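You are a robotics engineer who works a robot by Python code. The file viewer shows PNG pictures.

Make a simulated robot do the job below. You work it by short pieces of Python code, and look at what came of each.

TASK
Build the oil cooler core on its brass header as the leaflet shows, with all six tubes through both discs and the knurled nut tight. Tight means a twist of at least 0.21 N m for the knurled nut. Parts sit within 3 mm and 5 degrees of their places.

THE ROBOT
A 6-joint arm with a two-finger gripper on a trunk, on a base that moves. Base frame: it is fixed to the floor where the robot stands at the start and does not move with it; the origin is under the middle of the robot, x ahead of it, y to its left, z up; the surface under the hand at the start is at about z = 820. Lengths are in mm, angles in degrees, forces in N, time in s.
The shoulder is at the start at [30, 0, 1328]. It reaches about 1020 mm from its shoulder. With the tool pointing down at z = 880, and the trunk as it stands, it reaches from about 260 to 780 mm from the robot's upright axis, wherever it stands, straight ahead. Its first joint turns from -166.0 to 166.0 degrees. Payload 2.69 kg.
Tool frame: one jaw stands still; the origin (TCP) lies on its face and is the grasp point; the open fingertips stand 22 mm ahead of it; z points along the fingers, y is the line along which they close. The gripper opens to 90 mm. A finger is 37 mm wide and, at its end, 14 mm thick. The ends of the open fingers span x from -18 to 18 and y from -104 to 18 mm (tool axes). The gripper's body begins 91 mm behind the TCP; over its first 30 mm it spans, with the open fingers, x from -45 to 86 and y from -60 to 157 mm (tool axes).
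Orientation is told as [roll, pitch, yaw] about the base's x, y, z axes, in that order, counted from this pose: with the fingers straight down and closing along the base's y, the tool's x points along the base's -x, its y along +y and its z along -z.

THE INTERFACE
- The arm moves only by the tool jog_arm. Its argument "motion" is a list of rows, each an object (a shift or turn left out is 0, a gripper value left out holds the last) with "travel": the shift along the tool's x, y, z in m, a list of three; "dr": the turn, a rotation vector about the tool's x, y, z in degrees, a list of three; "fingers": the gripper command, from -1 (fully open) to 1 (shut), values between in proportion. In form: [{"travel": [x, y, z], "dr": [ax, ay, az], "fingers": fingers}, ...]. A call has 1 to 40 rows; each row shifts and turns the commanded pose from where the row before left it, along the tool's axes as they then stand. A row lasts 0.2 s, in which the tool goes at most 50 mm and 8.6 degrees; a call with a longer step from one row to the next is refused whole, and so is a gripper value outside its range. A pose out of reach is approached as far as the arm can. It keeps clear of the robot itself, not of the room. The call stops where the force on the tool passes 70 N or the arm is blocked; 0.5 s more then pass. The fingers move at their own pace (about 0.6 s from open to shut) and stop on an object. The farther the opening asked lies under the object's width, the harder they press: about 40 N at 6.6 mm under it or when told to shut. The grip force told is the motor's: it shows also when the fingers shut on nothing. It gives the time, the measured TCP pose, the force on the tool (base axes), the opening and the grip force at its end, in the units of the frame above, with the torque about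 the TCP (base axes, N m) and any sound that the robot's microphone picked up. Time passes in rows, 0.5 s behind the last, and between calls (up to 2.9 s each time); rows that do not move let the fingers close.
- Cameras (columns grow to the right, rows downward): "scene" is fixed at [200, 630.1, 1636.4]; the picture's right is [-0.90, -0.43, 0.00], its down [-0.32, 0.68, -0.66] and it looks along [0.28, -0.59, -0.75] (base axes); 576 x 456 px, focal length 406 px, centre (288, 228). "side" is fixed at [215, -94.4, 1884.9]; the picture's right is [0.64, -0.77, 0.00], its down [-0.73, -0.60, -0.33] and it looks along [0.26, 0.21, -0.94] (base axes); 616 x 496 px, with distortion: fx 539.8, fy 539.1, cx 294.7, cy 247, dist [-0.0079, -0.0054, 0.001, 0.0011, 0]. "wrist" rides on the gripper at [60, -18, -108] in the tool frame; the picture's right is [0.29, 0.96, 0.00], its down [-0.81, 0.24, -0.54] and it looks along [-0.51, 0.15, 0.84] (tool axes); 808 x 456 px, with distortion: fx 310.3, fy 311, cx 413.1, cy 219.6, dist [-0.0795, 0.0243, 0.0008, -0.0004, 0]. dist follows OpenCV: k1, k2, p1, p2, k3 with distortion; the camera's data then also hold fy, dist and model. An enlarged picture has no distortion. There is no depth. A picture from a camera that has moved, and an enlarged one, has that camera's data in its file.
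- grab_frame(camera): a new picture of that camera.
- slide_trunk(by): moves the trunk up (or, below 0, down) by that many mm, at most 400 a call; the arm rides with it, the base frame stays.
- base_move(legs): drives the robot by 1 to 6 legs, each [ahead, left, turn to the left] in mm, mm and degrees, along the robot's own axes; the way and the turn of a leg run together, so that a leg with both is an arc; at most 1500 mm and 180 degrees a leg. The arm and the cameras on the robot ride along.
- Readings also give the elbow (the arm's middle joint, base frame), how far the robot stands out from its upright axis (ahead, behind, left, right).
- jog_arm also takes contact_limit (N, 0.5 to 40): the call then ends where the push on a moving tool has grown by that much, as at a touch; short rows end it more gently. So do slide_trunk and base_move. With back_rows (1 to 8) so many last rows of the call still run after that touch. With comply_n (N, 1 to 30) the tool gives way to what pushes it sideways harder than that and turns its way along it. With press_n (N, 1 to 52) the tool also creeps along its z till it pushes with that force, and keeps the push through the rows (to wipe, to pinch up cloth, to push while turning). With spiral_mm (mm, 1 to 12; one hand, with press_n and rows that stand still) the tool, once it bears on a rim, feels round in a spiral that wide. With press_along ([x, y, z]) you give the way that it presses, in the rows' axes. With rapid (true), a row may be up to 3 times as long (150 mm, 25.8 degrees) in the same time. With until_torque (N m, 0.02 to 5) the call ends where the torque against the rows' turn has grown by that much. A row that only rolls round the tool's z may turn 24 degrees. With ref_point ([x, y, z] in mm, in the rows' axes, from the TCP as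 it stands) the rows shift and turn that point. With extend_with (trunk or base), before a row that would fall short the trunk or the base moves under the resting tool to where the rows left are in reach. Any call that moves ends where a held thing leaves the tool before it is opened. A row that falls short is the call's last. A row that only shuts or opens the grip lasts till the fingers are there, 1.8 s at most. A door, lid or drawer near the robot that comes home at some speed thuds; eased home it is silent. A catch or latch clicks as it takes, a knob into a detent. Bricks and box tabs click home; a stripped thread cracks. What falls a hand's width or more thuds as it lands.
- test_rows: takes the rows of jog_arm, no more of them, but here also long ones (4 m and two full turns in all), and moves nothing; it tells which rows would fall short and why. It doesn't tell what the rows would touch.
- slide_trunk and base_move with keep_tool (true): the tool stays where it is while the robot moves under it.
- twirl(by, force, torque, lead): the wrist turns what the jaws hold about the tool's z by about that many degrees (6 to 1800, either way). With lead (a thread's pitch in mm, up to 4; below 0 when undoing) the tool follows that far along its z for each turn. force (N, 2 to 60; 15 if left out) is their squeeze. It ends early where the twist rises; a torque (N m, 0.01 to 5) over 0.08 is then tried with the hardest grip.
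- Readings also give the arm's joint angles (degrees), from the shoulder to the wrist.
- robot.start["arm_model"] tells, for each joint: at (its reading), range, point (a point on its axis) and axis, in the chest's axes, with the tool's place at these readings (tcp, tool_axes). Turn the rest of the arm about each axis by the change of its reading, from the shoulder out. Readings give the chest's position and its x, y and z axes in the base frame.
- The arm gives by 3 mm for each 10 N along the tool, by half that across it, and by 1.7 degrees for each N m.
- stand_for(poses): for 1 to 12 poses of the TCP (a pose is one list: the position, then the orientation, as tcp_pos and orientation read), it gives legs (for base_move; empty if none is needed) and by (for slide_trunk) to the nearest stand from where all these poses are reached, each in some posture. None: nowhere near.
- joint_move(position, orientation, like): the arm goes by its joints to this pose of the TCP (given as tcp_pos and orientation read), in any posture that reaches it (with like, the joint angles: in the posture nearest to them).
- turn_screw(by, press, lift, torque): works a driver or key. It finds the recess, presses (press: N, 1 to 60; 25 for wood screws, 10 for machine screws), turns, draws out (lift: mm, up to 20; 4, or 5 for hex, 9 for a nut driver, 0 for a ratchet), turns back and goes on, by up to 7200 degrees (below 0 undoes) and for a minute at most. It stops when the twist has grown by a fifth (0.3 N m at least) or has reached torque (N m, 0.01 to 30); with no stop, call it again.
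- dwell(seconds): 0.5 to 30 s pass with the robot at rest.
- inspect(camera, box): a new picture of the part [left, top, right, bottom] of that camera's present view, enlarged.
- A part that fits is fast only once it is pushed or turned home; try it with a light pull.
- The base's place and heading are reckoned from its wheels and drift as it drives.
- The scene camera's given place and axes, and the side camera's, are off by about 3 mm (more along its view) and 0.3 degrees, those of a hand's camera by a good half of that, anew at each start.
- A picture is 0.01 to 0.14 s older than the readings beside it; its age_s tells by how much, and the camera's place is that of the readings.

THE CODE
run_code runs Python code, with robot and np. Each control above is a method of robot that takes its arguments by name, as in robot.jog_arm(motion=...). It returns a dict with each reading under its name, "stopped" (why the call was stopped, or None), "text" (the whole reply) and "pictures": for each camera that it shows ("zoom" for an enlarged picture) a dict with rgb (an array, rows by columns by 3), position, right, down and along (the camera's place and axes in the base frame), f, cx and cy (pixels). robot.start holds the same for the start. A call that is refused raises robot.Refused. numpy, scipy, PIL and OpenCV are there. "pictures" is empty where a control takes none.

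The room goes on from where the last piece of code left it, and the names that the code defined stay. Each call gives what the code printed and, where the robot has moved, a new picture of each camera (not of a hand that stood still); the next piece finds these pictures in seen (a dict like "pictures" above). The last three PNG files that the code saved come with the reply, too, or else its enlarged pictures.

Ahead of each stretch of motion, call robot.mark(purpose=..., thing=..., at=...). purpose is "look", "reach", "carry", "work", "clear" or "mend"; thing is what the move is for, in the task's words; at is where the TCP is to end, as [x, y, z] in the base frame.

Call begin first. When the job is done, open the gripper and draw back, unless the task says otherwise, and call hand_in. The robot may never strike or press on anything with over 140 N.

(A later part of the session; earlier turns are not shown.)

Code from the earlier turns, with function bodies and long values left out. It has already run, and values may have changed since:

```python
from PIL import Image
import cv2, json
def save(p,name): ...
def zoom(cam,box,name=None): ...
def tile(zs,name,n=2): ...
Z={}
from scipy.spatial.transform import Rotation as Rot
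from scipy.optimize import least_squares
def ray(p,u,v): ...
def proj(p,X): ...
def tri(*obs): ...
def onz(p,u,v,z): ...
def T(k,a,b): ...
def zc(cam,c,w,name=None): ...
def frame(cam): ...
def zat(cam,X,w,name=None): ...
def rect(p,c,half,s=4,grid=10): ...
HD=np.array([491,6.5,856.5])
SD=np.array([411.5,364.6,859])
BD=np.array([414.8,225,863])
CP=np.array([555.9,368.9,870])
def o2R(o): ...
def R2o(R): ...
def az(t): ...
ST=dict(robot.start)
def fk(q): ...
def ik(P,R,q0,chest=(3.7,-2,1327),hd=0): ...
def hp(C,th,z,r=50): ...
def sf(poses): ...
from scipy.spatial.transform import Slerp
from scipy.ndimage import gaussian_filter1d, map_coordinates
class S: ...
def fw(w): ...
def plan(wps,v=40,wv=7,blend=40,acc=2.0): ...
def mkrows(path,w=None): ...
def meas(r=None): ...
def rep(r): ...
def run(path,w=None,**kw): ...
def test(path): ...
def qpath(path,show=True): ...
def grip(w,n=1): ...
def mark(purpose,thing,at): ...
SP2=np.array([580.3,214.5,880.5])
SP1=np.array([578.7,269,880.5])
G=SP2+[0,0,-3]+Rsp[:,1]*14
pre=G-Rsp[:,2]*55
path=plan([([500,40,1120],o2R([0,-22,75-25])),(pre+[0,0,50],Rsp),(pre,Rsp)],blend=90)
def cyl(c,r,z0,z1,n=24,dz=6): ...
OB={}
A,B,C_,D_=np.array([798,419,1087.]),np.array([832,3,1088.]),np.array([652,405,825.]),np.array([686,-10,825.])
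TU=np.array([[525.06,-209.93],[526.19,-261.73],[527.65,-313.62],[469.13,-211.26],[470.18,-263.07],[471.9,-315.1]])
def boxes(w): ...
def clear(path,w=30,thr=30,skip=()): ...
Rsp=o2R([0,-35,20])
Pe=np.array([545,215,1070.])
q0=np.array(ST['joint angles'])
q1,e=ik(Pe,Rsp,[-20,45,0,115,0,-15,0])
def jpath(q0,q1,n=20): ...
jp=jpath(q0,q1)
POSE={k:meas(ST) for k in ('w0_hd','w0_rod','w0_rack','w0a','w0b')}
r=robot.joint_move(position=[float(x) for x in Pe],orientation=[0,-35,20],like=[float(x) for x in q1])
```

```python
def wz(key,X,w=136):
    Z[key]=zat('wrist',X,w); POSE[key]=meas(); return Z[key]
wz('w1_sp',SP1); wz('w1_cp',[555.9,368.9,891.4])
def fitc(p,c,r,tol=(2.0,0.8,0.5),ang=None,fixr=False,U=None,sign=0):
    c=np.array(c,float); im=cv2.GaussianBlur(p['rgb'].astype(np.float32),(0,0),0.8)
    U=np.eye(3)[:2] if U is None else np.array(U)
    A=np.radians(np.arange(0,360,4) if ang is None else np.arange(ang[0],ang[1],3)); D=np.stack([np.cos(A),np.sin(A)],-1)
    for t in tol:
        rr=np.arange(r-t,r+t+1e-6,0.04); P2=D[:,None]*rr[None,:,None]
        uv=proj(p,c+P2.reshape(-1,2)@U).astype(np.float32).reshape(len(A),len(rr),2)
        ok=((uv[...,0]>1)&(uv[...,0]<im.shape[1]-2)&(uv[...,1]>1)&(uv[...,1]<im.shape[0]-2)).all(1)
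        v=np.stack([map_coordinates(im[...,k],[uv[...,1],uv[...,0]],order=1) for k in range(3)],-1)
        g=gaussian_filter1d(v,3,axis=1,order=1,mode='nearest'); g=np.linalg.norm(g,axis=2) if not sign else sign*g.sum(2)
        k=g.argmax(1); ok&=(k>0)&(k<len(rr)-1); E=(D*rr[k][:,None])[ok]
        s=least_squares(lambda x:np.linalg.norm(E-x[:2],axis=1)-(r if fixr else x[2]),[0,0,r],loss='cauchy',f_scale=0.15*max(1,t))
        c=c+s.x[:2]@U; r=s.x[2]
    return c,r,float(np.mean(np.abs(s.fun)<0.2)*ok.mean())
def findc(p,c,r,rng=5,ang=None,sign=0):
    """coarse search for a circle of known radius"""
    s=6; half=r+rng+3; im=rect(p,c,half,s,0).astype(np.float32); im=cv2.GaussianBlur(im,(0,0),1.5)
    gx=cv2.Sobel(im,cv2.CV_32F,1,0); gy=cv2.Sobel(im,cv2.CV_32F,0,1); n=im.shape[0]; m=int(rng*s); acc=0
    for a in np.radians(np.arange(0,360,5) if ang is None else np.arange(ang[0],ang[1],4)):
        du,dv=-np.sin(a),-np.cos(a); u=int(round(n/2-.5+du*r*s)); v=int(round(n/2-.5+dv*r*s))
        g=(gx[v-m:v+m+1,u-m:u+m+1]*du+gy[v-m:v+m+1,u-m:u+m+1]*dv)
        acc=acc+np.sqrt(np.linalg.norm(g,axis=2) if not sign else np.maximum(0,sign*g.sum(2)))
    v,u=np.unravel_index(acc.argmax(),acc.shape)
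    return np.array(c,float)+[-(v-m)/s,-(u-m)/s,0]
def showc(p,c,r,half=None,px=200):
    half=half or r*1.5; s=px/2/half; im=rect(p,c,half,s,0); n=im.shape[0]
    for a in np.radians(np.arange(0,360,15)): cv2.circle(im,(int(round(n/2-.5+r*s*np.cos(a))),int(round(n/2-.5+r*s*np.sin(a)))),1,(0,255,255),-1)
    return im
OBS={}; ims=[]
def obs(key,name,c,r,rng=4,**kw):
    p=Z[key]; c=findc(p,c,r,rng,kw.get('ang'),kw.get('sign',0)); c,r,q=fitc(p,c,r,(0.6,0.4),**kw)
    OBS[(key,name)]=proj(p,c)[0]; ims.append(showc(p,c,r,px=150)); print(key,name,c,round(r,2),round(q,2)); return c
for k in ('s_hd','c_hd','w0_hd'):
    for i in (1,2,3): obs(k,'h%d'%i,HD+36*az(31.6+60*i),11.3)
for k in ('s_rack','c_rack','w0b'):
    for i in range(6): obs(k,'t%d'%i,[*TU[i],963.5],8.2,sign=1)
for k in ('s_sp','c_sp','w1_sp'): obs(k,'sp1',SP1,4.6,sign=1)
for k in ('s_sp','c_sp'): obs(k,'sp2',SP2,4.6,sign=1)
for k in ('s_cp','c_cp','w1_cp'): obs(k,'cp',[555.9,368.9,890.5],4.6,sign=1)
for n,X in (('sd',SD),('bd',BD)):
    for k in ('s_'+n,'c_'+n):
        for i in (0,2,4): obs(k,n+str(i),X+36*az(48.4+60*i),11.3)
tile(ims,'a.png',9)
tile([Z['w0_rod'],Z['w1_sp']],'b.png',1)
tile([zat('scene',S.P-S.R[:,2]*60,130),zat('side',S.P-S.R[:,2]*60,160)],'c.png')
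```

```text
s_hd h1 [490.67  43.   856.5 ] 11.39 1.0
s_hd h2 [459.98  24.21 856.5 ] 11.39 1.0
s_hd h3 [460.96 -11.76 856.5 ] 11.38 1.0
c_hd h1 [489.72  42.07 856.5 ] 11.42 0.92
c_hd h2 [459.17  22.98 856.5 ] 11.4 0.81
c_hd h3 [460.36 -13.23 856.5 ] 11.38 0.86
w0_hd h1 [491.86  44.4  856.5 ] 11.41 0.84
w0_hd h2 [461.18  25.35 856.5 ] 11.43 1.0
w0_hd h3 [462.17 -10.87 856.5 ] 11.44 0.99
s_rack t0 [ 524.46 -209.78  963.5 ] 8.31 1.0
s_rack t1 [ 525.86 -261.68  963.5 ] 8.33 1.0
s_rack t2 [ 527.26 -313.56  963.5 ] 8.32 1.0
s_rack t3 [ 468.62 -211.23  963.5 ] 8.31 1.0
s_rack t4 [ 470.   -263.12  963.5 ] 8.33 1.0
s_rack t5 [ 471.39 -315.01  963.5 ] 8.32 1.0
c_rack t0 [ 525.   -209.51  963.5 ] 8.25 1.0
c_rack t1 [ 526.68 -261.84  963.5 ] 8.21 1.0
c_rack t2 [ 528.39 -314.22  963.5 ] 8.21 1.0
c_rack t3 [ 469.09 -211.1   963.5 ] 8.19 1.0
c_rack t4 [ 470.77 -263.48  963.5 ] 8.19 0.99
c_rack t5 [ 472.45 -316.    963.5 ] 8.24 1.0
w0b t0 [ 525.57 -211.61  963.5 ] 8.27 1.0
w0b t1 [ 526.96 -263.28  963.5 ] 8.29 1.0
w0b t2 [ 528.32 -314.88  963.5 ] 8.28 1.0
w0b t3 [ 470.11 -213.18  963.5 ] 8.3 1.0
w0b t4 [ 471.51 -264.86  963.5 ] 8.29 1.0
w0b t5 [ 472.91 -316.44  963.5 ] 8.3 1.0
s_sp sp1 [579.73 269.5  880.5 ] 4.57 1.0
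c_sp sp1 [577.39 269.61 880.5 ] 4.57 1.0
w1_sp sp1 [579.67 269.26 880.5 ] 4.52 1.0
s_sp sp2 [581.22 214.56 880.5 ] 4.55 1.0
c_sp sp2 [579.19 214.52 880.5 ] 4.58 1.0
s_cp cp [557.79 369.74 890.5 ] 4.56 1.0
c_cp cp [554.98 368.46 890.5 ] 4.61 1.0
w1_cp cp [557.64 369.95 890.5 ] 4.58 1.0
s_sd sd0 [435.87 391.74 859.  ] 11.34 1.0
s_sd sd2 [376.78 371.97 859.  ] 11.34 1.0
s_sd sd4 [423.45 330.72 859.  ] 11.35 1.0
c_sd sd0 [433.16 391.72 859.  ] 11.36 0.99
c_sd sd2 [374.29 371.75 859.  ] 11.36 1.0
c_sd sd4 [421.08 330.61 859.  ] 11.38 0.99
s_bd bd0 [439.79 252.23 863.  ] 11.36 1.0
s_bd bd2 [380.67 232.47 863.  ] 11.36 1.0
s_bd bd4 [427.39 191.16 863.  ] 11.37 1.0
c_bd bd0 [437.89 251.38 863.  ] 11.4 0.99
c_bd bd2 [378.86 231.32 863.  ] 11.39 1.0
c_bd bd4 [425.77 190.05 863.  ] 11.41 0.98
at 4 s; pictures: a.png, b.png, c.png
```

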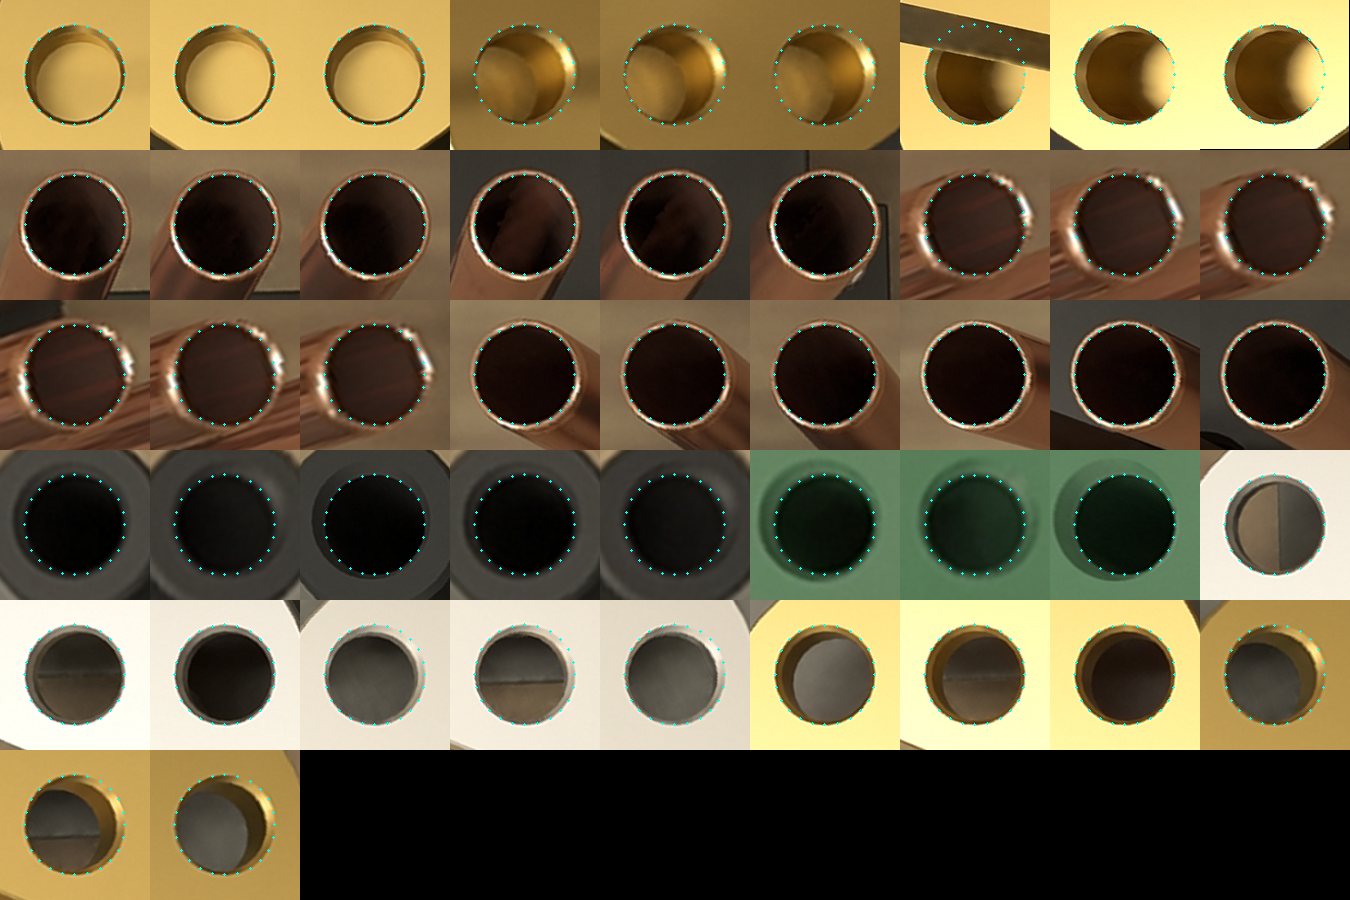

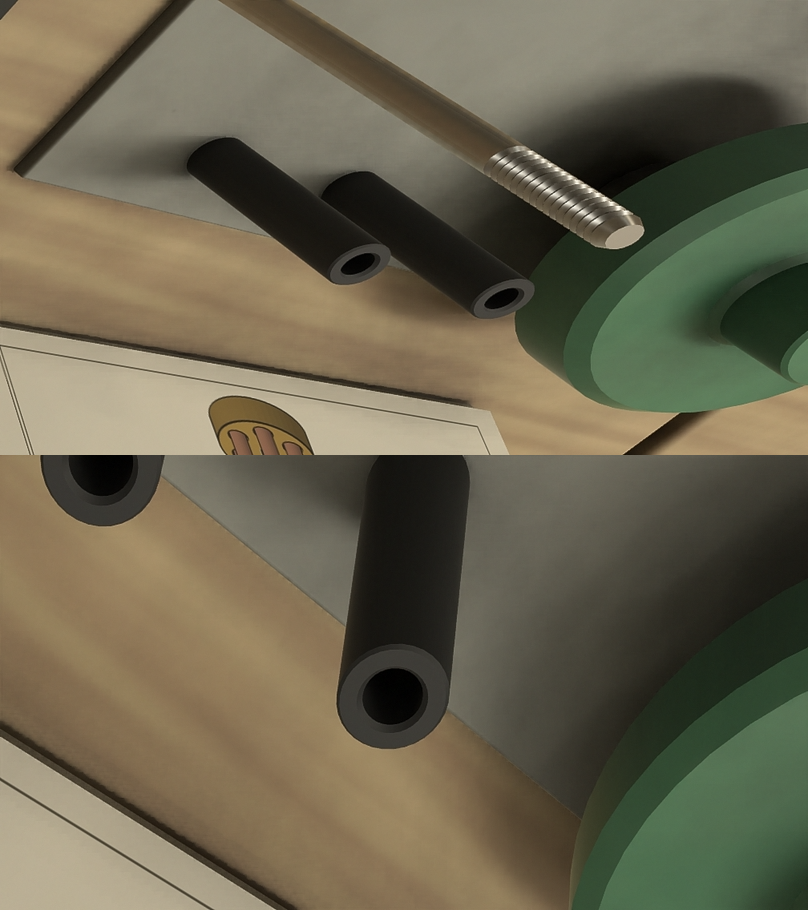

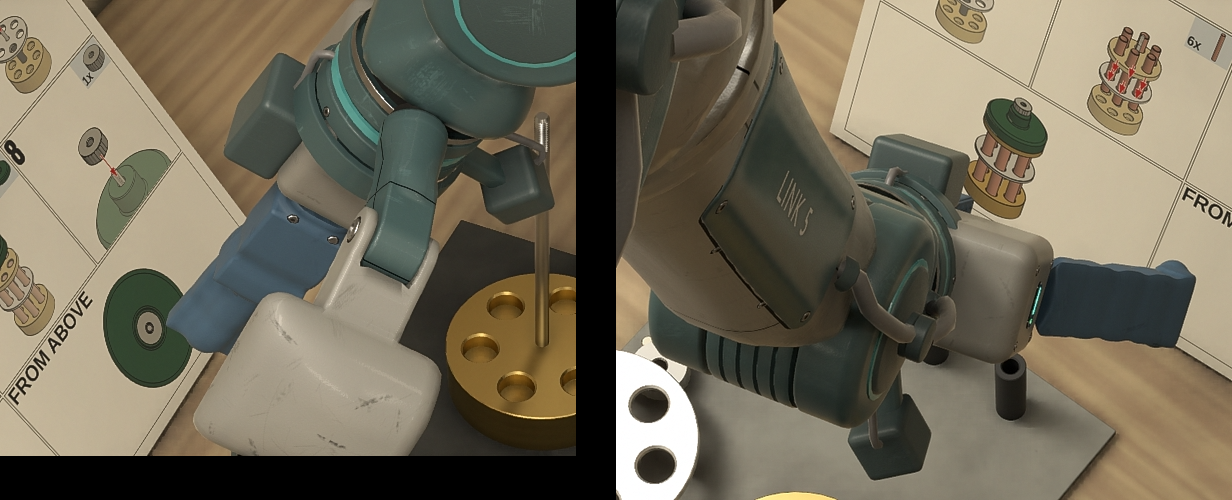

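```python
Z['c_g1']=zat('scene',S.P-S.R[:,2]*60,130); Z['s_g1']=zat('side',S.P-S.R[:,2]*60,160)
P,R=meas()
for n,a,b in [('box -x',(270,115),(917,165)),('camera',(520,185),(890,438))]:
    X,e=tri((Z['c_g1'],*a),(Z['s_g1'],b[0]-616,b[1])); print(n,(X-P)@R,e)
def ontool(p,u,v,P,R,ax,val):
    o,d=ray(p,u,v); o=(o-P)@R; d=d@R; return o+d*(val-o[ax])/d[ax]
for uv in [(224,150),(258,179),(275,54),(308,68)]: print(uv,[ontool(Z['c_g1'],*uv,P,R,1,y) for y in (-25,0,25)])
ims=[]
for k in ('s_rod','c_rod','w0_rod'): obs(k,'rod',[491,7,1031.5],2.75,rng=3)
obs('w0_rod','sp1',SP1,4.6,sign=1,rng=7);obs('w0_rod','sp2',SP2,4.6,sign=1,rng=7)
tile(ims,'a.png',5)
CAL={'s':np.zeros(6),'c':np.zeros(6),'w':np.zeros(6)}
def corr(p,kind,pose=None,cal=None,extra=None):
    x=(cal or CAL)[kind]; q=dict(p); t,rv=x[:3],np.radians(x[3:6])
    if kind=='w': t=pose[1]@t; rv=pose[1]@rv
    M=Rot.from_rotvec(rv).as_matrix(); q['position']=np.array(p['position'])+t
    if extra is not None:
        E=Rot.from_rotvec(np.radians(extra[3:])).as_matrix(); M=E@M; q['position']=pose[0]+E@(q['position']-pose[0])+extra[:3]
    for k in ('right','down','along'): q[k]=M@np.array(p[k])
    return q
def C(key): return corr(Z[key],key[0],POSE.get(key))
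PT={}; TOBS={}
def ba(verbose=True):
    names=sorted({n for _,n in OBS}); names=[n for n in names if sum(m==n for _,m in OBS)>1]
    views=sorted({tuple(POSE[k][0]) for k,_ in OBS if k[0]=='w'})
    X0=[tri(*[(Z[k],*uv) for (k,m),uv in OBS.items() if m==n])[0] for n in names]
    nv=len(views)
    def un(x): return {'s':x[:6],'c':x[6:12],'w':x[12:18]},dict(zip(views,x[18:18+6*nv].reshape(-1,6))),dict(zip(names,x[18+6*nv:].reshape(-1,3)))
    def f(x,det=False):
        cal,ve,pt=un(x); out=[x[:3]/2.5,x[3:6]/.25,x[6:9]/2.5,x[9:12]/.25,x[12:15]/1.3,x[15:18]/.17]
        for v in ve.values(): out+= [v[:3]/.3,v[3:]/.06]
        cams={k:corr(Z[k],k[0],POSE.get(k),cal,ve[tuple(POSE[k][0])] if k[0]=='w' else None) for k in {k for k,_ in OBS}}
        for (k,n),uv in OBS.items():
            if n not in pt: continue
            c=cams[k]; d=(pt[n]-c['position'])@c['along']; e=(proj(c,pt[n])[0]-uv)*d/c['f']; out.append(e/.08)
            if det and np.linalg.norm(e)>.25: print('  res',k,n,e)
        for grp in (['h1','h2','h3'],['t%d'%i for i in range(6)],['sp1','sp2'],['sd0','sd2','sd4'],['bd0','bd2','bd4']):
            z=np.array([pt[g][2] for g in grp]); out.append((z-z.mean())/.1)
        out.append((pt['h1']+pt['h3']-pt['h2']-pt['rod'])[:2]/.2)
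        return np.concatenate(out)
    s=least_squares(f,np.r_[np.zeros(18+6*nv),np.ravel(X0)],loss='soft_l1',f_scale=2.)
    cal,ve,pt=un(s.x); CAL.update(cal); PT.update(pt); f(s.x,True); S.ve=ve
    if verbose:
        print(CAL); [print(np.array(k),v) for k,v in ve.items()]; print({k:v for k,v in pt.items()})
ba()
```

```text
box -x [ -36.68    2.52 -108.69] [1.02, 1.02]
camera [  67.    -18.38 -122.72] [1.44, 1.44]
(224, 150) [array([-33.81, -25.  , -54.36]), array([-40.41,  -0.  , -78.4 ]), array([ -47.01,   25.  , -102.44])]
(258, 179) [array([-14.92, -25.  , -48.98]), array([-22.4 ,  -0.  , -73.27]), array([-29.88,  25.  , -97.57])]
(275, 54) [array([ -41.75,  -25.  , -112.96]), array([ -47.97,    0.  , -134.26]), array([ -54.2 ,   25.  , -155.56])]
(308, 68) [array([ -28.13,  -25.  , -115.13]), array([ -34.99,    0.  , -136.33]), array([ -41.86,   25.  , -157.53])]
s_rod rod [ 491.39    7.14 1031.5 ] 3.04 1.0
c_rod rod [ 490.79    7.33 1031.5 ] 2.95 0.92
w0_rod rod [ 492.53    7.41 1031.5 ] 3.04 0.98
w0_rod sp1 [581.32 273.87 880.5 ] 4.36 0.98
w0_rod sp2 [582.78 218.22 880.5 ] 4.4 0.97
{'s': array([ 0.94, -1.09, -1.5 ,  0.04,  0.02,  0.09]), 'c': array([ 1.84, -3.01,  1.95,  0.36, -0.05, -0.12]), 'w': array([0.19, 1.06, 0.28, 0.21, 0.08, 0.03])}
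[ 463.7 -404.2 1153.1] [-0.02 -0.04 -0.   -0.04  0.01  0.01]
[ 545.2  213.3 1070.6] [-0.02  0.09 -0.    0.01  0.   -0.01]
{'bd0': array([439.94, 252.15, 861.71]), 'bd2': array([380.8 , 232.29, 861.72]), 'bd4': array([427.58, 191.02, 861.74]), 'cp': array([557.23, 369.17, 890.6 ]), 'h1': array([491.16,  43.05, 854.7 ]), 'h2': array([460.52,  24.17, 854.71]), 'h3': array([461.53, -11.84, 854.72]), 'rod': array([ 492.09,    7.09, 1029.46]), 'sd0': array([436.05, 392.17, 856.71]), 'sd2': array([376.9, 372.3, 856.7]), 'sd4': array([423.69, 331.03, 856.73]), 'sp1': array([579.96, 269.73, 878.92]), 'sp2': array([581.48, 214.74, 878.93]), 't0': array([ 526.08, -210.08,  959.61]), 't1': array([ 527.53, -262.08,  959.61]), 't2': array([ 528.99, -314.08,  959.6 ]), 't3': array([ 470.13, -211.59,  959.58]), 't4': array([ 471.57, -263.6 ,  959.59]), 't5': array([ 473.  , -315.62,  959.62])}
at 4 s; pictures: a.png
```

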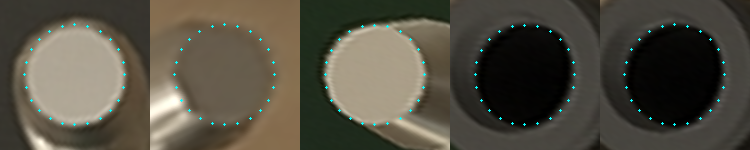

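```python
print(fitc(C('w1_sp'),PT['sp1'],8.2,(0.6,0.4),ang=(-50,100)))
Rsp=o2R([0,-38,20])
G=np.r_[PT['sp2'][:2],874]+Rsp[:,1]*9.3
path=plan([(G+Rsp[:,1]*6+[-5,-2,30],Rsp),(G,Rsp)],blend=25,acc=3)
clear(path[3:],36,20); test(path)
mark('reach','first spacer',G)
r=run(path,36)
P,R=meas(); print('spacer top in tool',(PT['sp2']-P)@R)
wz('w2_sp',PT['sp2']-[0,0,10],230); wz('w2_sp1',PT['sp1'],200)
tile([Z['w2_sp'],Z['w2_sp1']],'a.png',1)
```

```text
(array([580.14, 269.71, 878.92]), np.float64(8.496053705399154), 1.0)
clearance {('sp1', 'ff'): (12.9, 2), ('sp2', 'ff'): (1.1, 4), ('sp2', 'mf'): (14.6, 2), ('sp2', 'ff2'): (15.5, 4)}
8 rows; max 39.90611365042856 0.7104995253615919
every row is in reach
t 5.8 stop None tcp [577.8 223.5 873.7] o [-0.1, -38.0, 20.1] err [-0.5   0.02 -0.3 ] [-0.07 -0.03  0.04] 
  F [0.4, 0.0, -0.3] T [0.03, 0.0, 0.0] w 35.9 gf 0.0 q [-22.9, 69.0, 0.0, 109.6, 3.1, -36.8, -0.3] chest [4.2, 2.2, 1327.2]
   {"joints allow a turn about the tool's z of": [170.0, -170.0]}
spacer top in tool [-3.57 -9.5  -3.83]
at 6 s; pictures: scene, wrist, side, a.png
```

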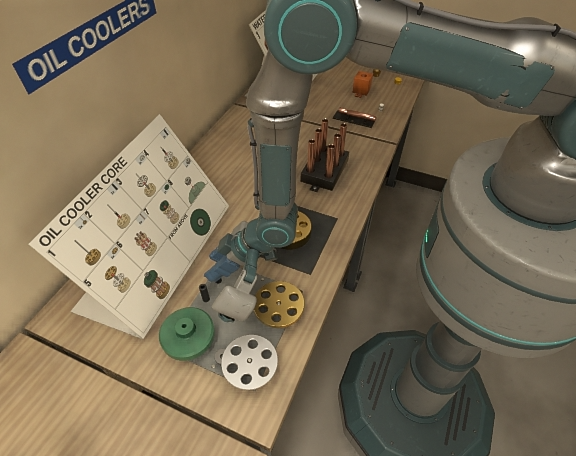

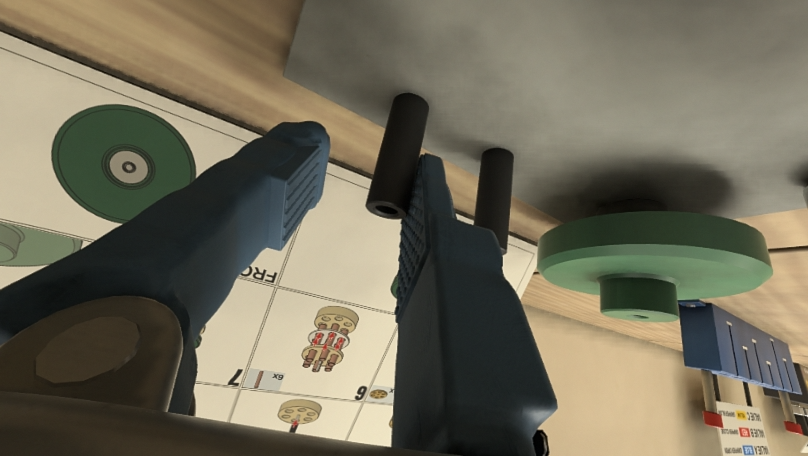

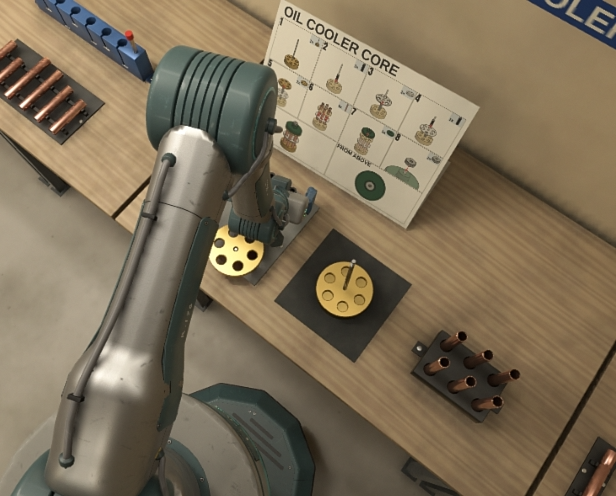

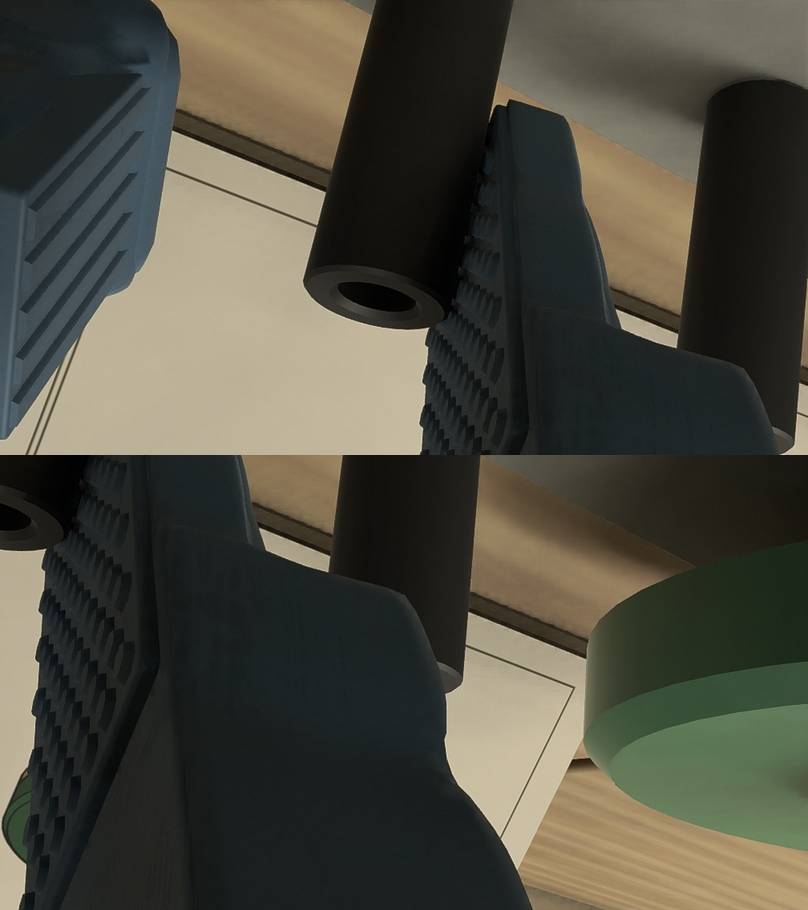

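```python
Z['w2_j']=zc('wrist',(310,185),290); POSE['w2_j']=meas()
Z['w2_f']=frame('wrist'); POSE['w2_f']=meas()
Z['w2_cap']=zc('wrist',(655,250),290); POSE['w2_cap']=meas()
def draw(p,segs,P=None,R=None,col=(0,255,0),sc=1):
    im=cv2.resize(p['rgb'],None,fx=sc,fy=sc,interpolation=cv2.INTER_CUBIC); im=(255*(im/255.)**0.65).astype(np.uint8)
    for s in segs:
        s=np.array(s,float); X=s if P is None else s@R.T+P
        uv=(proj(p,X)+.5)*sc-.5; cv2.polylines(im,[np.round(uv*16).astype(np.int32)],False,col,1,cv2.LINE_AA,4)
    return im
P,R=meas()
segs=[[(x,0,z) for x in np.linspace(-18.5,18.5,5)] for z in (22,0,-20,-40)]+[[(x,0,z) for z in np.linspace(-40,22,8)] for x in (-18.5,18.5)]
Image.fromarray(draw(C('w2_j'),segs,P,R,sc=1.5)).save('a.png')
tile([zat('scene',P-R[:,2]*30,92),zat('side',P-R[:,2]*30,96)],'b.png')
save(Z['w2_cap'],'c.png')
```

```text
at 6 s; pictures: a.png, b.png, c.png
```

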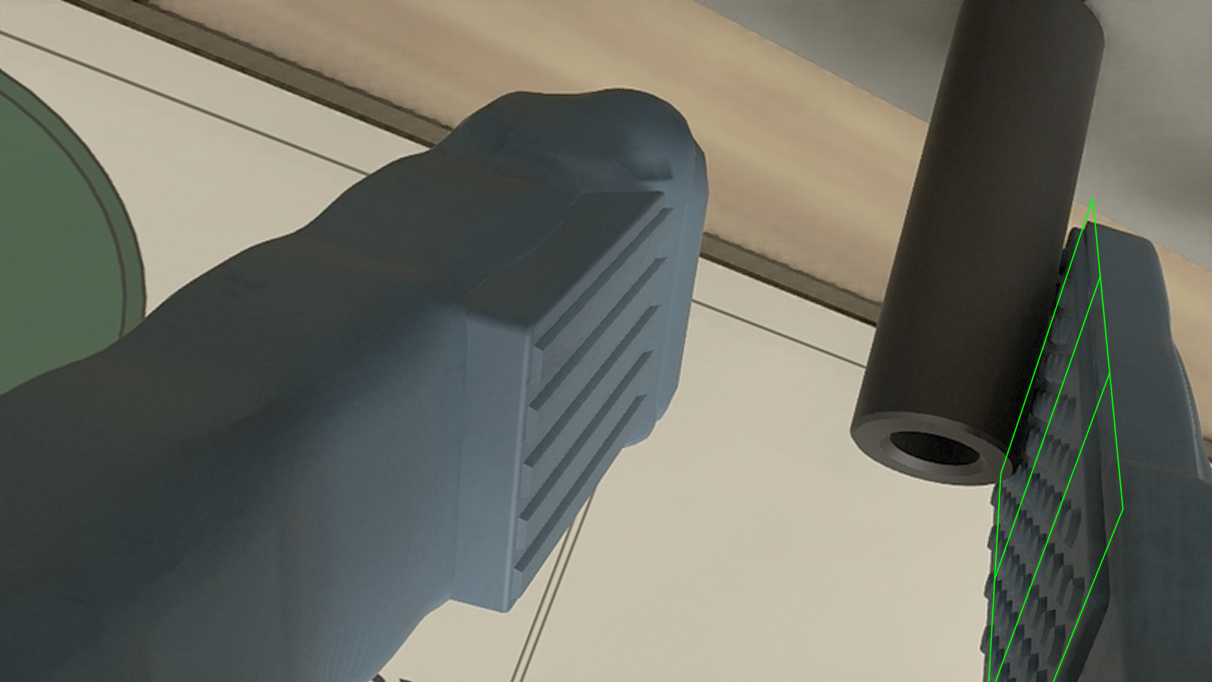

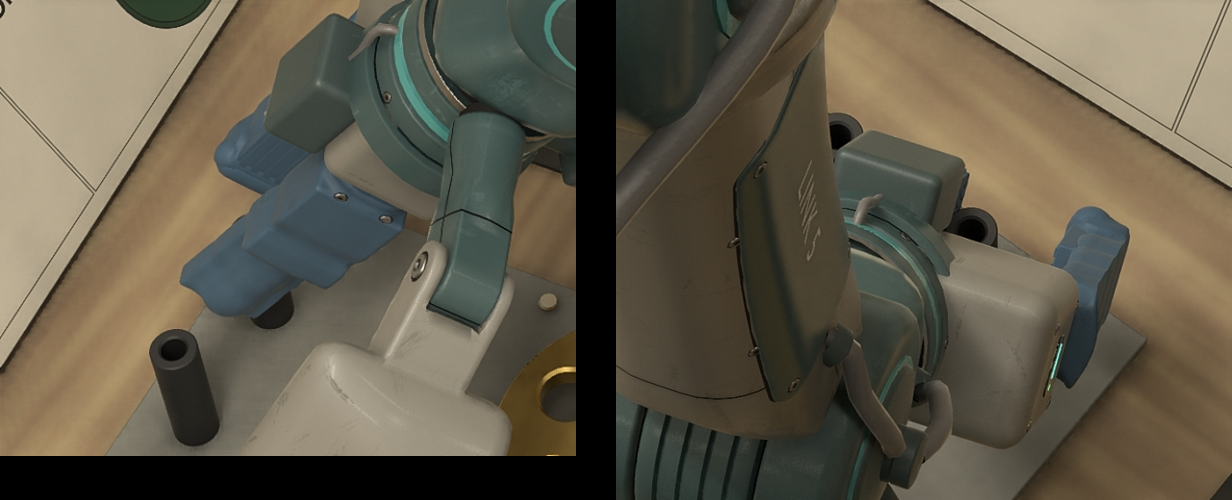

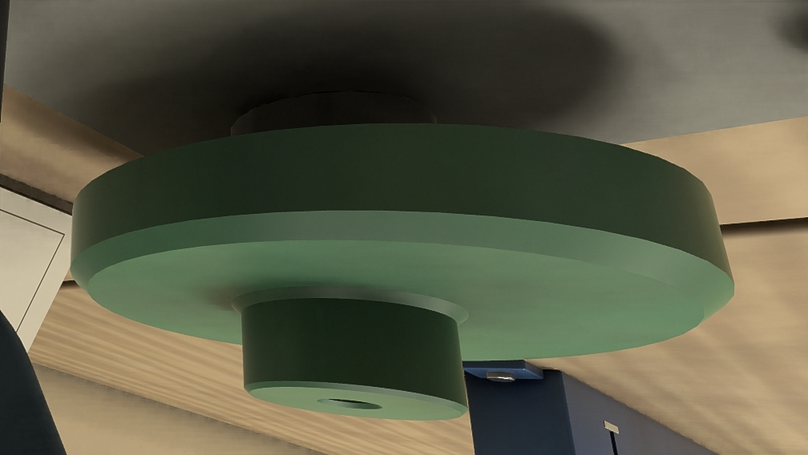

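```python
def sym(key,a,b,sc=1,p=None,pose=None):
    P,R=pose or POSE[key]; p=p or C(key)
    f=lambda x:np.r_[proj(p,P+R@[x[0],x[1],x[2]])[0]-np.array(a)/sc,proj(p,P+R@[-x[0],x[1],x[2]])[0]-np.array(b)/sc]
    s=least_squares(f,[15,-40,0]); return s.x,s.fun
e,_=sym('w2_j',(530,328),(507,611),1.5); print('pad rear',e,_)
P,R=POSE['w2_j']
print('pad front',ontool(C('w2_j'),663/1.5,192/1.5,P,R,0,e[0]))
print('pad root',sym('w2_j',(467,310),(450,599),1.5))
print('rib',ontool(C('w2_j'),545/1.5,350/1.5,P,R,0,e[0]*.8),ontool(C('w2_j'),674/1.5,209/1.5,P,R,0,e[0]*.8))
print('tip',sym('w2_j',(697,140),(665,412),1.5))
print('outer',[ontool(C('w2_j'),u/1.5,v/1.5,P,R,0,17) for u,v in [(620,90),(520,92),(430,150),(300,232),(130,330),(0,393)]])
print('pivot',[ontool(C('w2_f'),88,353,P,R,0,x) for x in (20,25,30)])
w0=corr(ST['pictures']['wrist'],'w',meas(ST))
e0,_=sym(None,(159,145),(169,236),p=w0,pose=meas(ST)); print(e0,_, ontool(w0,166,118,*meas(ST),0,e0[0]))
print('fixed tip',ontool(C('w2_j'),1088/1.5,223/1.5,P,R,1,0),ontool(C('w2_j'),1072/1.5,229/1.5,P,R,1,0),ontool(C('w2_j'),1072/1.5,229/1.5,P,R,0,16))
print('sp',fitc(C('w2_sp'),PT['sp2']+[0,0,1],4.6,(2.5,1,.5),sign=1))
print('sp bottom',fitc(C('w2_f'),[*PT['sp2'][:2],827],8.4,(2.5,1,.5),sign=1,ang=(130,280),fixr=True))
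```

```text
pad rear [ 13.46 -42.6  -27.81] [ 0.55  0.05 -0.64 -0.06]
pad front [ 13.46 -41.15   3.06]
pad root (array([ 13.55, -47.12, -27.77]), array([-0.19, -0.01,  0.22,  0.01]))
rib [ 10.77 -42.07 -25.75] [ 10.77 -40.55   6.17]
tip (array([ 15.91, -40.08,  12.33]), array([ 3.1 ,  0.48, -3.51, -0.54]))
outer [array([ 17.  , -49.53,  16.9 ]), array([ 17.  , -56.39,   8.46]), array([ 17.  , -56.99, -10.09]), array([ 17.  , -57.74, -29.17]), array([ 17.  , -58.93, -45.51]), array([ 17.  , -60.23, -53.8 ])]
pivot [array([ 20.  , -45.07, -88.91]), array([ 25.  , -41.72, -91.4 ]), array([ 30.  , -38.37, -93.88])]
[ 15.77 -77.05 -31.51] [-1.55  0.21  1.86 -0.3 ] [ 15.77 -86.94 -13.11]
fixed tip [16.77  0.   18.63] [11.75  0.   29.71] [16.   -1.59 17.56]
sp (array([580.02, 213.04, 879.93]), np.float64(5.26130478631801), 0.4111111111111111)
sp bottom (array([579.73, 212.65, 827.  ]), np.float64(8.4), 1.0)
at 6 s; pictures: none, as the robot has not moved
```

```python
r=grip(9)
wz('w3_sp',PT['sp2']-[0,0,20],290)
save(Z['w3_sp'],'a.png')
```

```text
t 6.6 stop None tcp [577.9 223.9 874.2] o [-0.2, -38.0, 20.3] err [-0.4   0.42  0.2 ] [-0.15 -0.05  0.18] 
  F [0.1, -0.1, 0.3] T [-0.02, -0.01, 0.03] w 15.6 gf 22.3 q [-22.9, 68.9, 0.0, 109.6, 3.2, -36.6, -0.4] chest [4.3, 2.2, 1327.1]
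   {'mean force': [0.09, -0.14, 0.33], "joints allow a turn about the tool's z of": [170.0, -170.0]}
at 7 s; pictures: scene, wrist, side, a.png
```

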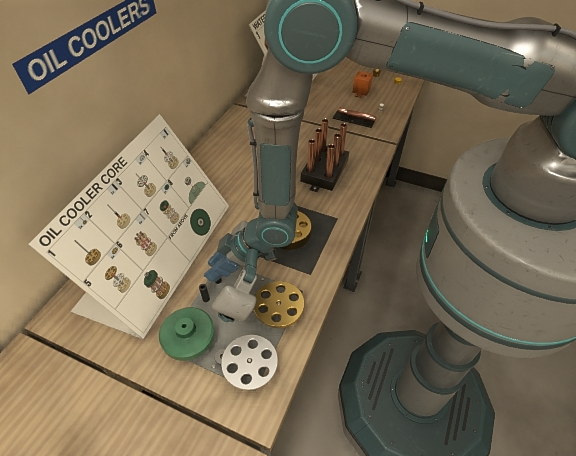

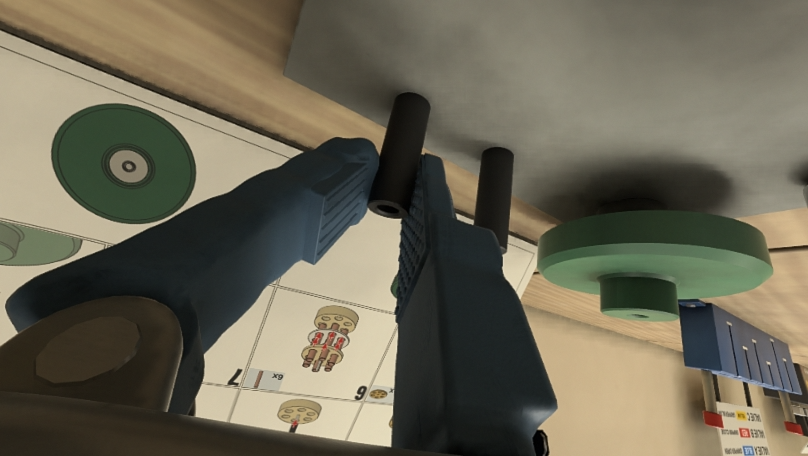

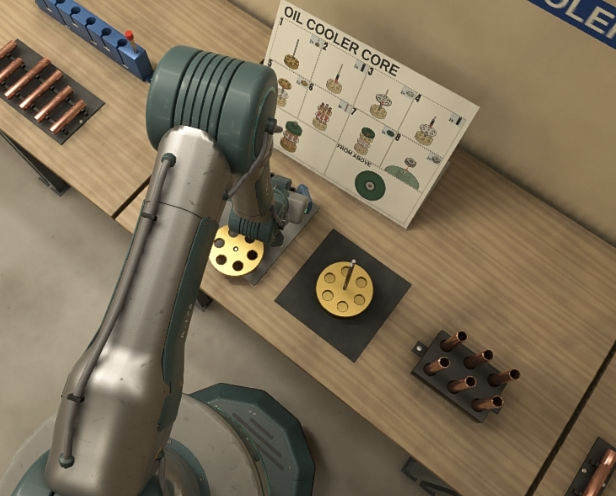

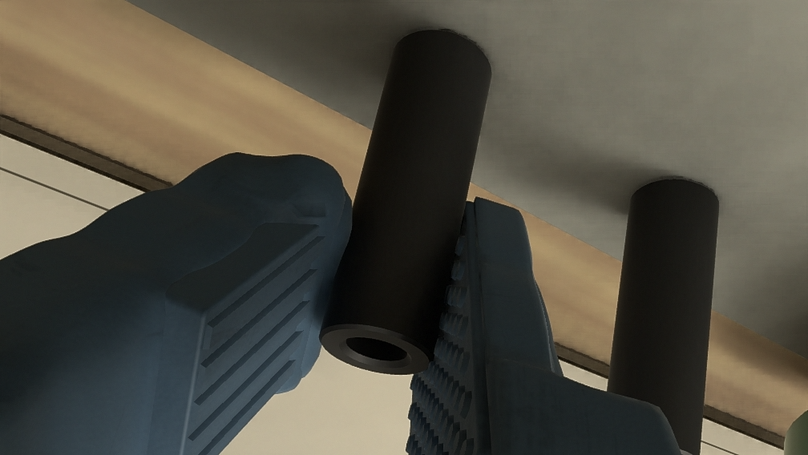

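```python
ROD=PT['rod'].copy()
Rr=o2R([0,-38,60])
H=np.r_[ROD[:2],1084]+Rr[:,1]*9+az(60)*0.8
path=plan([(S.P+[0,0,120],None),(H+[35,85,14],o2R([0,-38,45])),(H+[0,0,10],Rr),(H,Rr)],blend=[60,60,10,0],acc=2.5)
del OB['sp2']; clear(path,17,40); test(path); qpath(path)
mark('carry','first spacer',H)
r=run(path)
wz('w4',ROD+[0,0,15],180); Z['c_4']=zat('scene',ROD+[0,0,15],70); Z['s_4']=zat('side',ROD+[0,0,15],70)
save(Z['w4'],'a.png'); tile([Z['c_4'],Z['s_4']],'b.png')
```

```text
clearance {('table', 'ff'): (27.7, 0), ('table', 'mf'): (27.7, 0), ('sd', 'body'): (38.8, 0), ('bd', 'body'): (34.8, 0), ('sp1', 'ff'): (16.6, 0), ('sp1', 'ff2'): (30.5, 0), ('rod', 'ff'): (23.8, 12), ('rod', 'mf'): (24.0, 12)}
13 rows; max 39.12405468769875 5.857804720831494
every row is in reach
[578.3  223.48 881.47] [-22.43  68.26   0.   109.95   2.31 -36.11   0.16] 0.0
[578.3  223.48 903.87] [-22.42  65.1    0.   112.05   2.36 -35.05   0.08] 0.0
[578.23 223.32 941.11] [-22.38  59.83   0.   115.17   2.41 -32.9   -0.07] 0.0
[575.51 217.48 975.21] [-21.41  54.83   0.   118.38  -0.   -31.11   0.28] 0.0
[ 568.88  203.19 1004.66] [-18.96  50.21   0.   121.97  -6.47 -30.13   1.71] 0.0
[ 558.33  180.47 1029.44] [-14.86  46.02   0.   125.71 -17.2  -29.96   4.26] 0.0
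[ 545.74  153.36 1051.79] [ -9.64  42.12   0.   128.92 -30.66 -29.99   7.73] 0.0
[ 532.34  124.34 1074.36] [ -3.83  38.25   0.   131.23 -46.34 -30.01  12.71] 0.0
[ 518.79   93.92 1089.88] [  2.28  35.66   0.   132.31 -62.39 -31.04  17.79] 0.0
[ 505.92   63.77 1096.  ] [  8.16  34.79   0.   132.22 -76.31 -33.03  21.1 ] 0.0
[ 492.26   30.64 1094.86] [ 14.26  35.33   0.   131.09 -89.29 -35.69  22.73] 0.0
[ 484.8    12.54 1090.52] [ 17.39  36.3    0.   130.05 -95.45 -37.19  22.74] 0.0
[ 484.7    12.29 1084.  ] [ 17.44  37.29   0.   129.88 -94.45 -37.14  21.38] 0.0
t 10.4 stop None tcp [ 485.    11.5 1084.8] o [0.3, -38.0, 60.0] err [ 0.3  -0.79  0.8 ] [0.12 0.2  0.18] 
  F [0.5, 0.3, 0.5] T [0.03, -0.04, -0.01] w 15.4 gf 40.0 q [16.8, 36.6, 0.0, 130.3, -94.2, -36.9, 21.7] chest [3.4, -2.0, 1328.6]
   {"joints allow a turn about the tool's z of": [150.0, -190.0]}
at 10 s; pictures: scene, wrist, side, a.png, b.png
```

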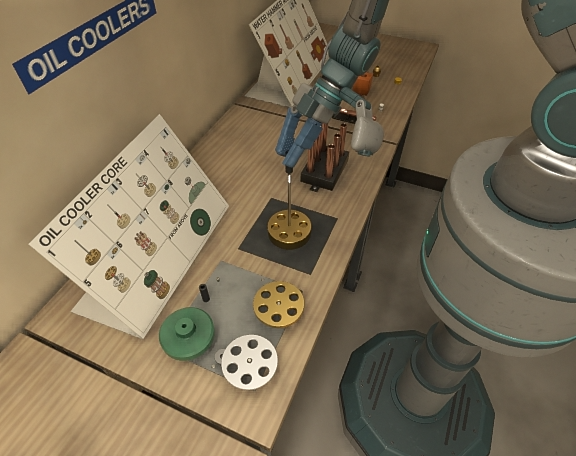

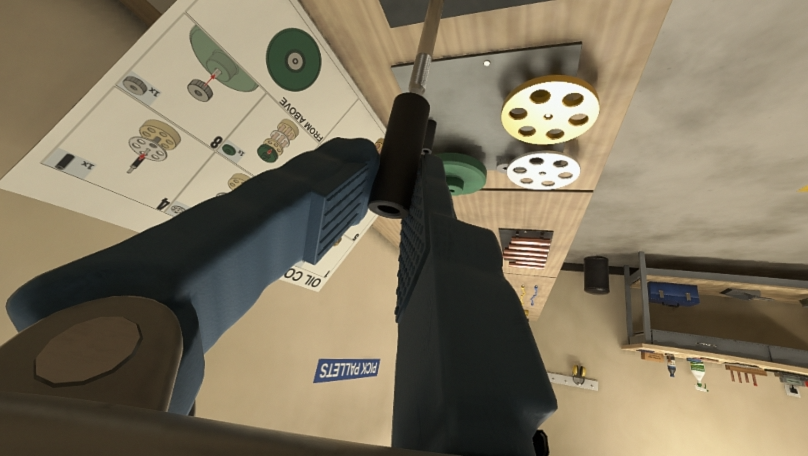

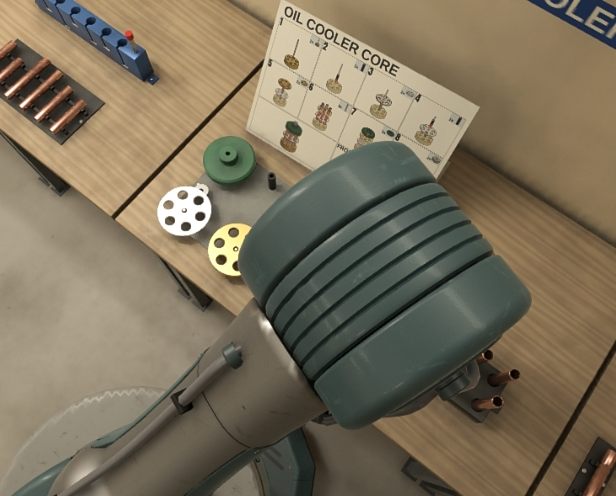

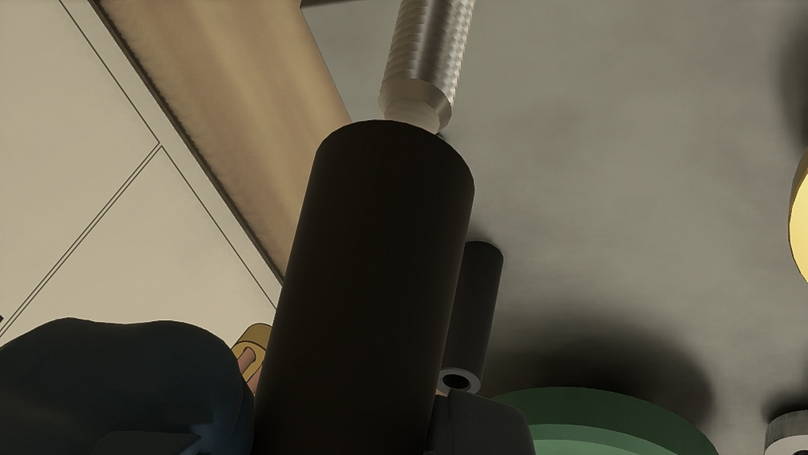

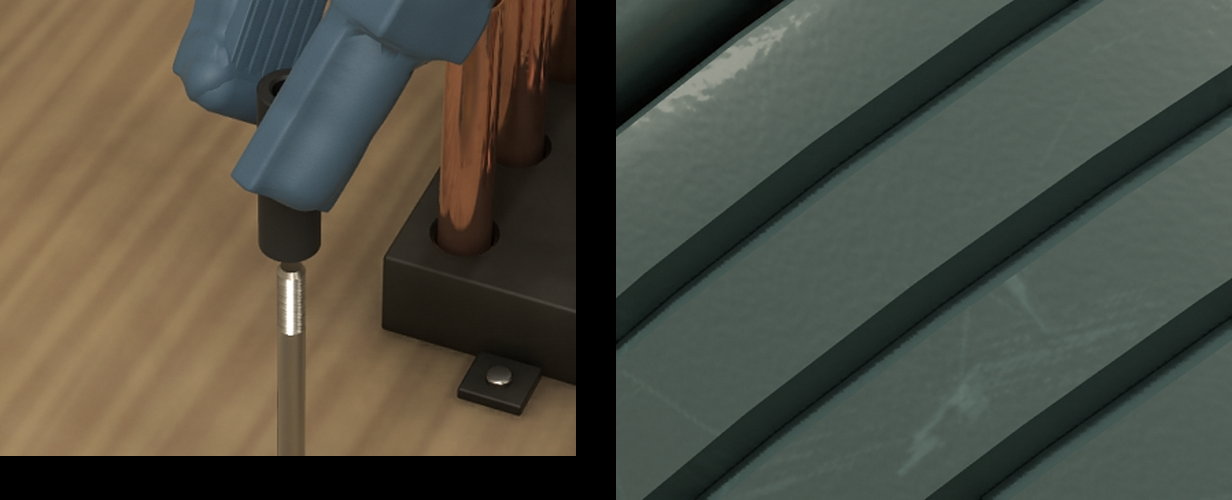

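```python
def lat(p,c,r,z0,z1,tol=2.0):
    """lateral offset of an upright cylinder as seen by camera p; returns n, offset, radius, slope"""
    c=np.array(c,float); d=c[:2]-p['position'][:2]; d/=np.linalg.norm(d); n=np.array([-d[1],d[0],0])
    im=cv2.GaussianBlur(p['rgb'].astype(np.float32),(0,0),0.8); zs=np.linspace(z0,z1,25); E=[]
    for sg in (-1,1):
        rr=sg*r+np.arange(-tol,tol,.03); X=np.array([c[0],c[1],0])+rr[None,:,None]*n+zs[:,None,None]*np.array([0,0,1.])
        uv=proj(p,X.reshape(-1,3)).reshape(len(zs),len(rr),2)
        v=np.stack([map_coordinates(im[...,k],[uv[...,1],uv[...,0]],order=1) for k in range(3)],-1)
        g=np.linalg.norm(gaussian_filter1d(v,3,axis=1,order=1,mode='nearest'),axis=2); E.append(rr[g.argmax(1)])
    m=(E[0]+E[1])/2
    from scipy.stats import theilslopes
    return n[:2],float(np.median(m)),float(np.median(E[1]-E[0])/2),float(np.degrees(theilslopes(m,zs)[0]))
a=lat(C('w4'),ROD,4,1015,1025); b=lat(C('w4'),ROD,8.4,1040,1060); c=lat(C('c_4'),ROD,4,975,1005); d=lat(C('c_4'),ROD,8.4,1039,1048)
for x in (a,b,c,d): print(x)
off=np.linalg.solve(np.array([a[0],c[0]]),[b[1]-a[1],d[1]-c[1]]); print('spacer-rod',off)
print(fitc(C('w4'),np.r_[ROD[:2]+off,1037],8.4,(2.5,1,.5),sign=1,ang=(170,320),fixr=True),fitc(C('c_4'),np.r_[ROD[:2]+off,1037],8.4,(2.5,1,.5),sign=1,ang=(40,190),fixr=True))
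BDc=np.mean([PT['bd%d'%i] for i in (0,2,4)],0); SDc=np.mean([PT['sd%d'%i] for i in (0,2,4)],0)
wz('w4_bd',BDc); wz('w4_sd',SDc); ims=[]
for n in ('bd','sd'):
    for i in (0,2,4): obs('w4_'+n,n+str(i),PT[n+str(i)],11.35,rng=7)
obs('w4','sp1',PT['sp1'],4.55,sign=1,rng=7)
obs('w4','rod',ROD,3.0,rng=2.5,ang=(140,340))
tile(ims,'a.png',8); tile([Z['w4_bd'],Z['w4_sd']],'b.png',1)
```

```text
(array([-0.91,  0.42]), -1.2799999999999994, 3.895, -3.943887805014739e-15)
(array([-0.91,  0.42]), -1.625, 8.505, 0.23592379799504606)
(array([0.91, 0.42]), -0.04999999999999827, 4.029999999999999, -0.458366236104659)
(array([0.91, 0.42]), 0.38500000000000156, 8.445, 0.0)
spacer-rod [0.43 0.11]
(array([ 494.  ,    7.23, 1037.  ]), np.float64(8.4), 1.0) (array([ 492.87,    6.19, 1037.  ]), np.float64(8.4), 1.0)
w4_bd bd0 [440.67 252.48 861.71] 11.43 1.0
w4_bd bd2 [381.45 232.43 861.72] 11.43 1.0
w4_bd bd4 [428.46 191.12 861.74] 11.41 1.0
w4_sd sd0 [436.4  392.74 856.71] 11.43 1.0
w4_sd sd2 [377.15 372.76 856.7 ] 11.43 1.0
w4_sd sd4 [424.17 331.48 856.73] 11.41 1.0
w4 sp1 [580.95 270.1  878.92] 4.41 0.96
w4 rod [ 492.68    5.08 1029.46] 3.46 0.9
at 10 s; pictures: a.png, b.png
```

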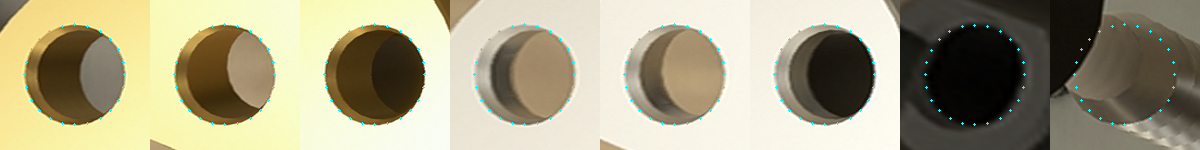

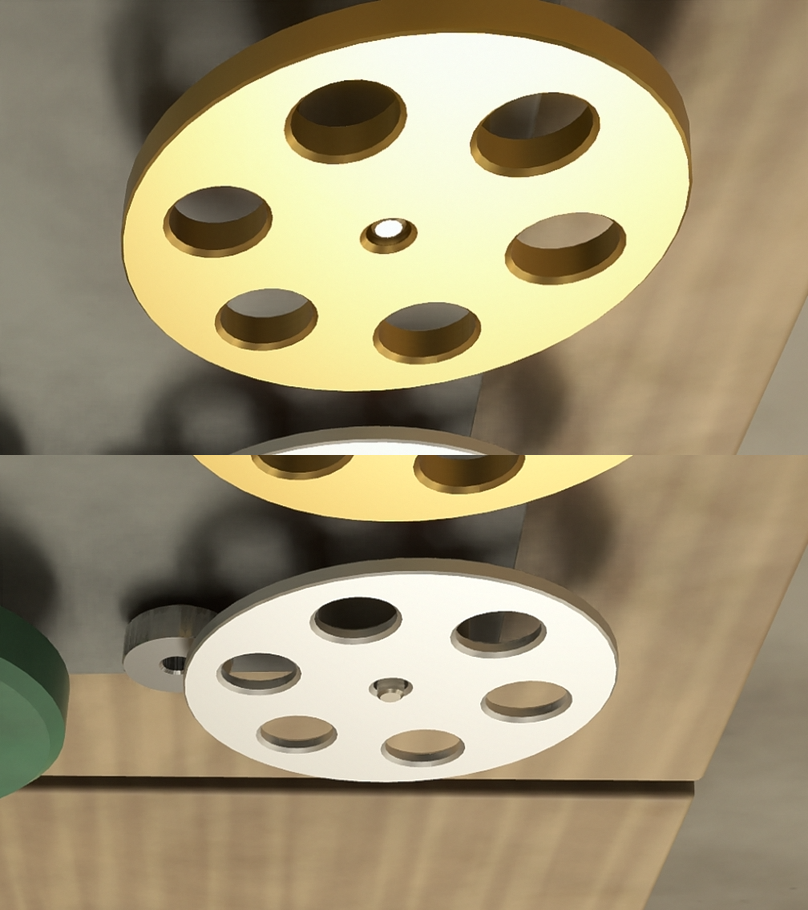

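```python
del OBS[('w4','rod')]
H1=S.P+[-0.4,-0.3,-6]; H2=np.r_[H1[:2],900.0]
path=plan([(H1,None),(H2,None)],v=10,blend=3,acc=1); clear(path,17,20)
mark('carry','first spacer',H2)
r=run(path,contact_limit=7)
wz('w5',[*ROD[:2],880],330); Z['c_5']=zat('scene',[*ROD[:2],930],110)
save(Z['w5'],'a.png'); save(Z['c_5'],'b.png')
```

```text
clearance {('rod', 'ff'): (4.8, 3), ('rod', 'mf'): (5.2, 3), ('rod', 'ff2'): (4.8, 8), ('rod', 'mf2'): (5.2, 8), ('rod', 'body'): (15.6, 17)}
t 18.6 stop stopped in row 20: the force on the tool changed by as much as was asked; the commanded pose now lies on the row's line, as far along as the tool got tcp [485.5  12.  903. ] o [0.2, -38.0, 60.0] err [1.2  0.01 3.  ] [0.08 0.14 0.12] 
  F [2.8, 0.0, 1.0] T [0.0, -0.04, 0.02] w 15.4 gf 39.0 q [16.9, 64.3, 0.0, 119.7, -72.2, -39.1, -6.2] chest [4.1, 0.3, 1327.4]
   {"joints allow a turn about the tool's z of": [180.0, -160.0], 'stopped in row 20': "the force on the tool changed by as much as was asked; the commanded pose now lies on the row's line, as far along as the tool got"}
at 19 s; pictures: scene, wrist, side, a.png, b.png
```

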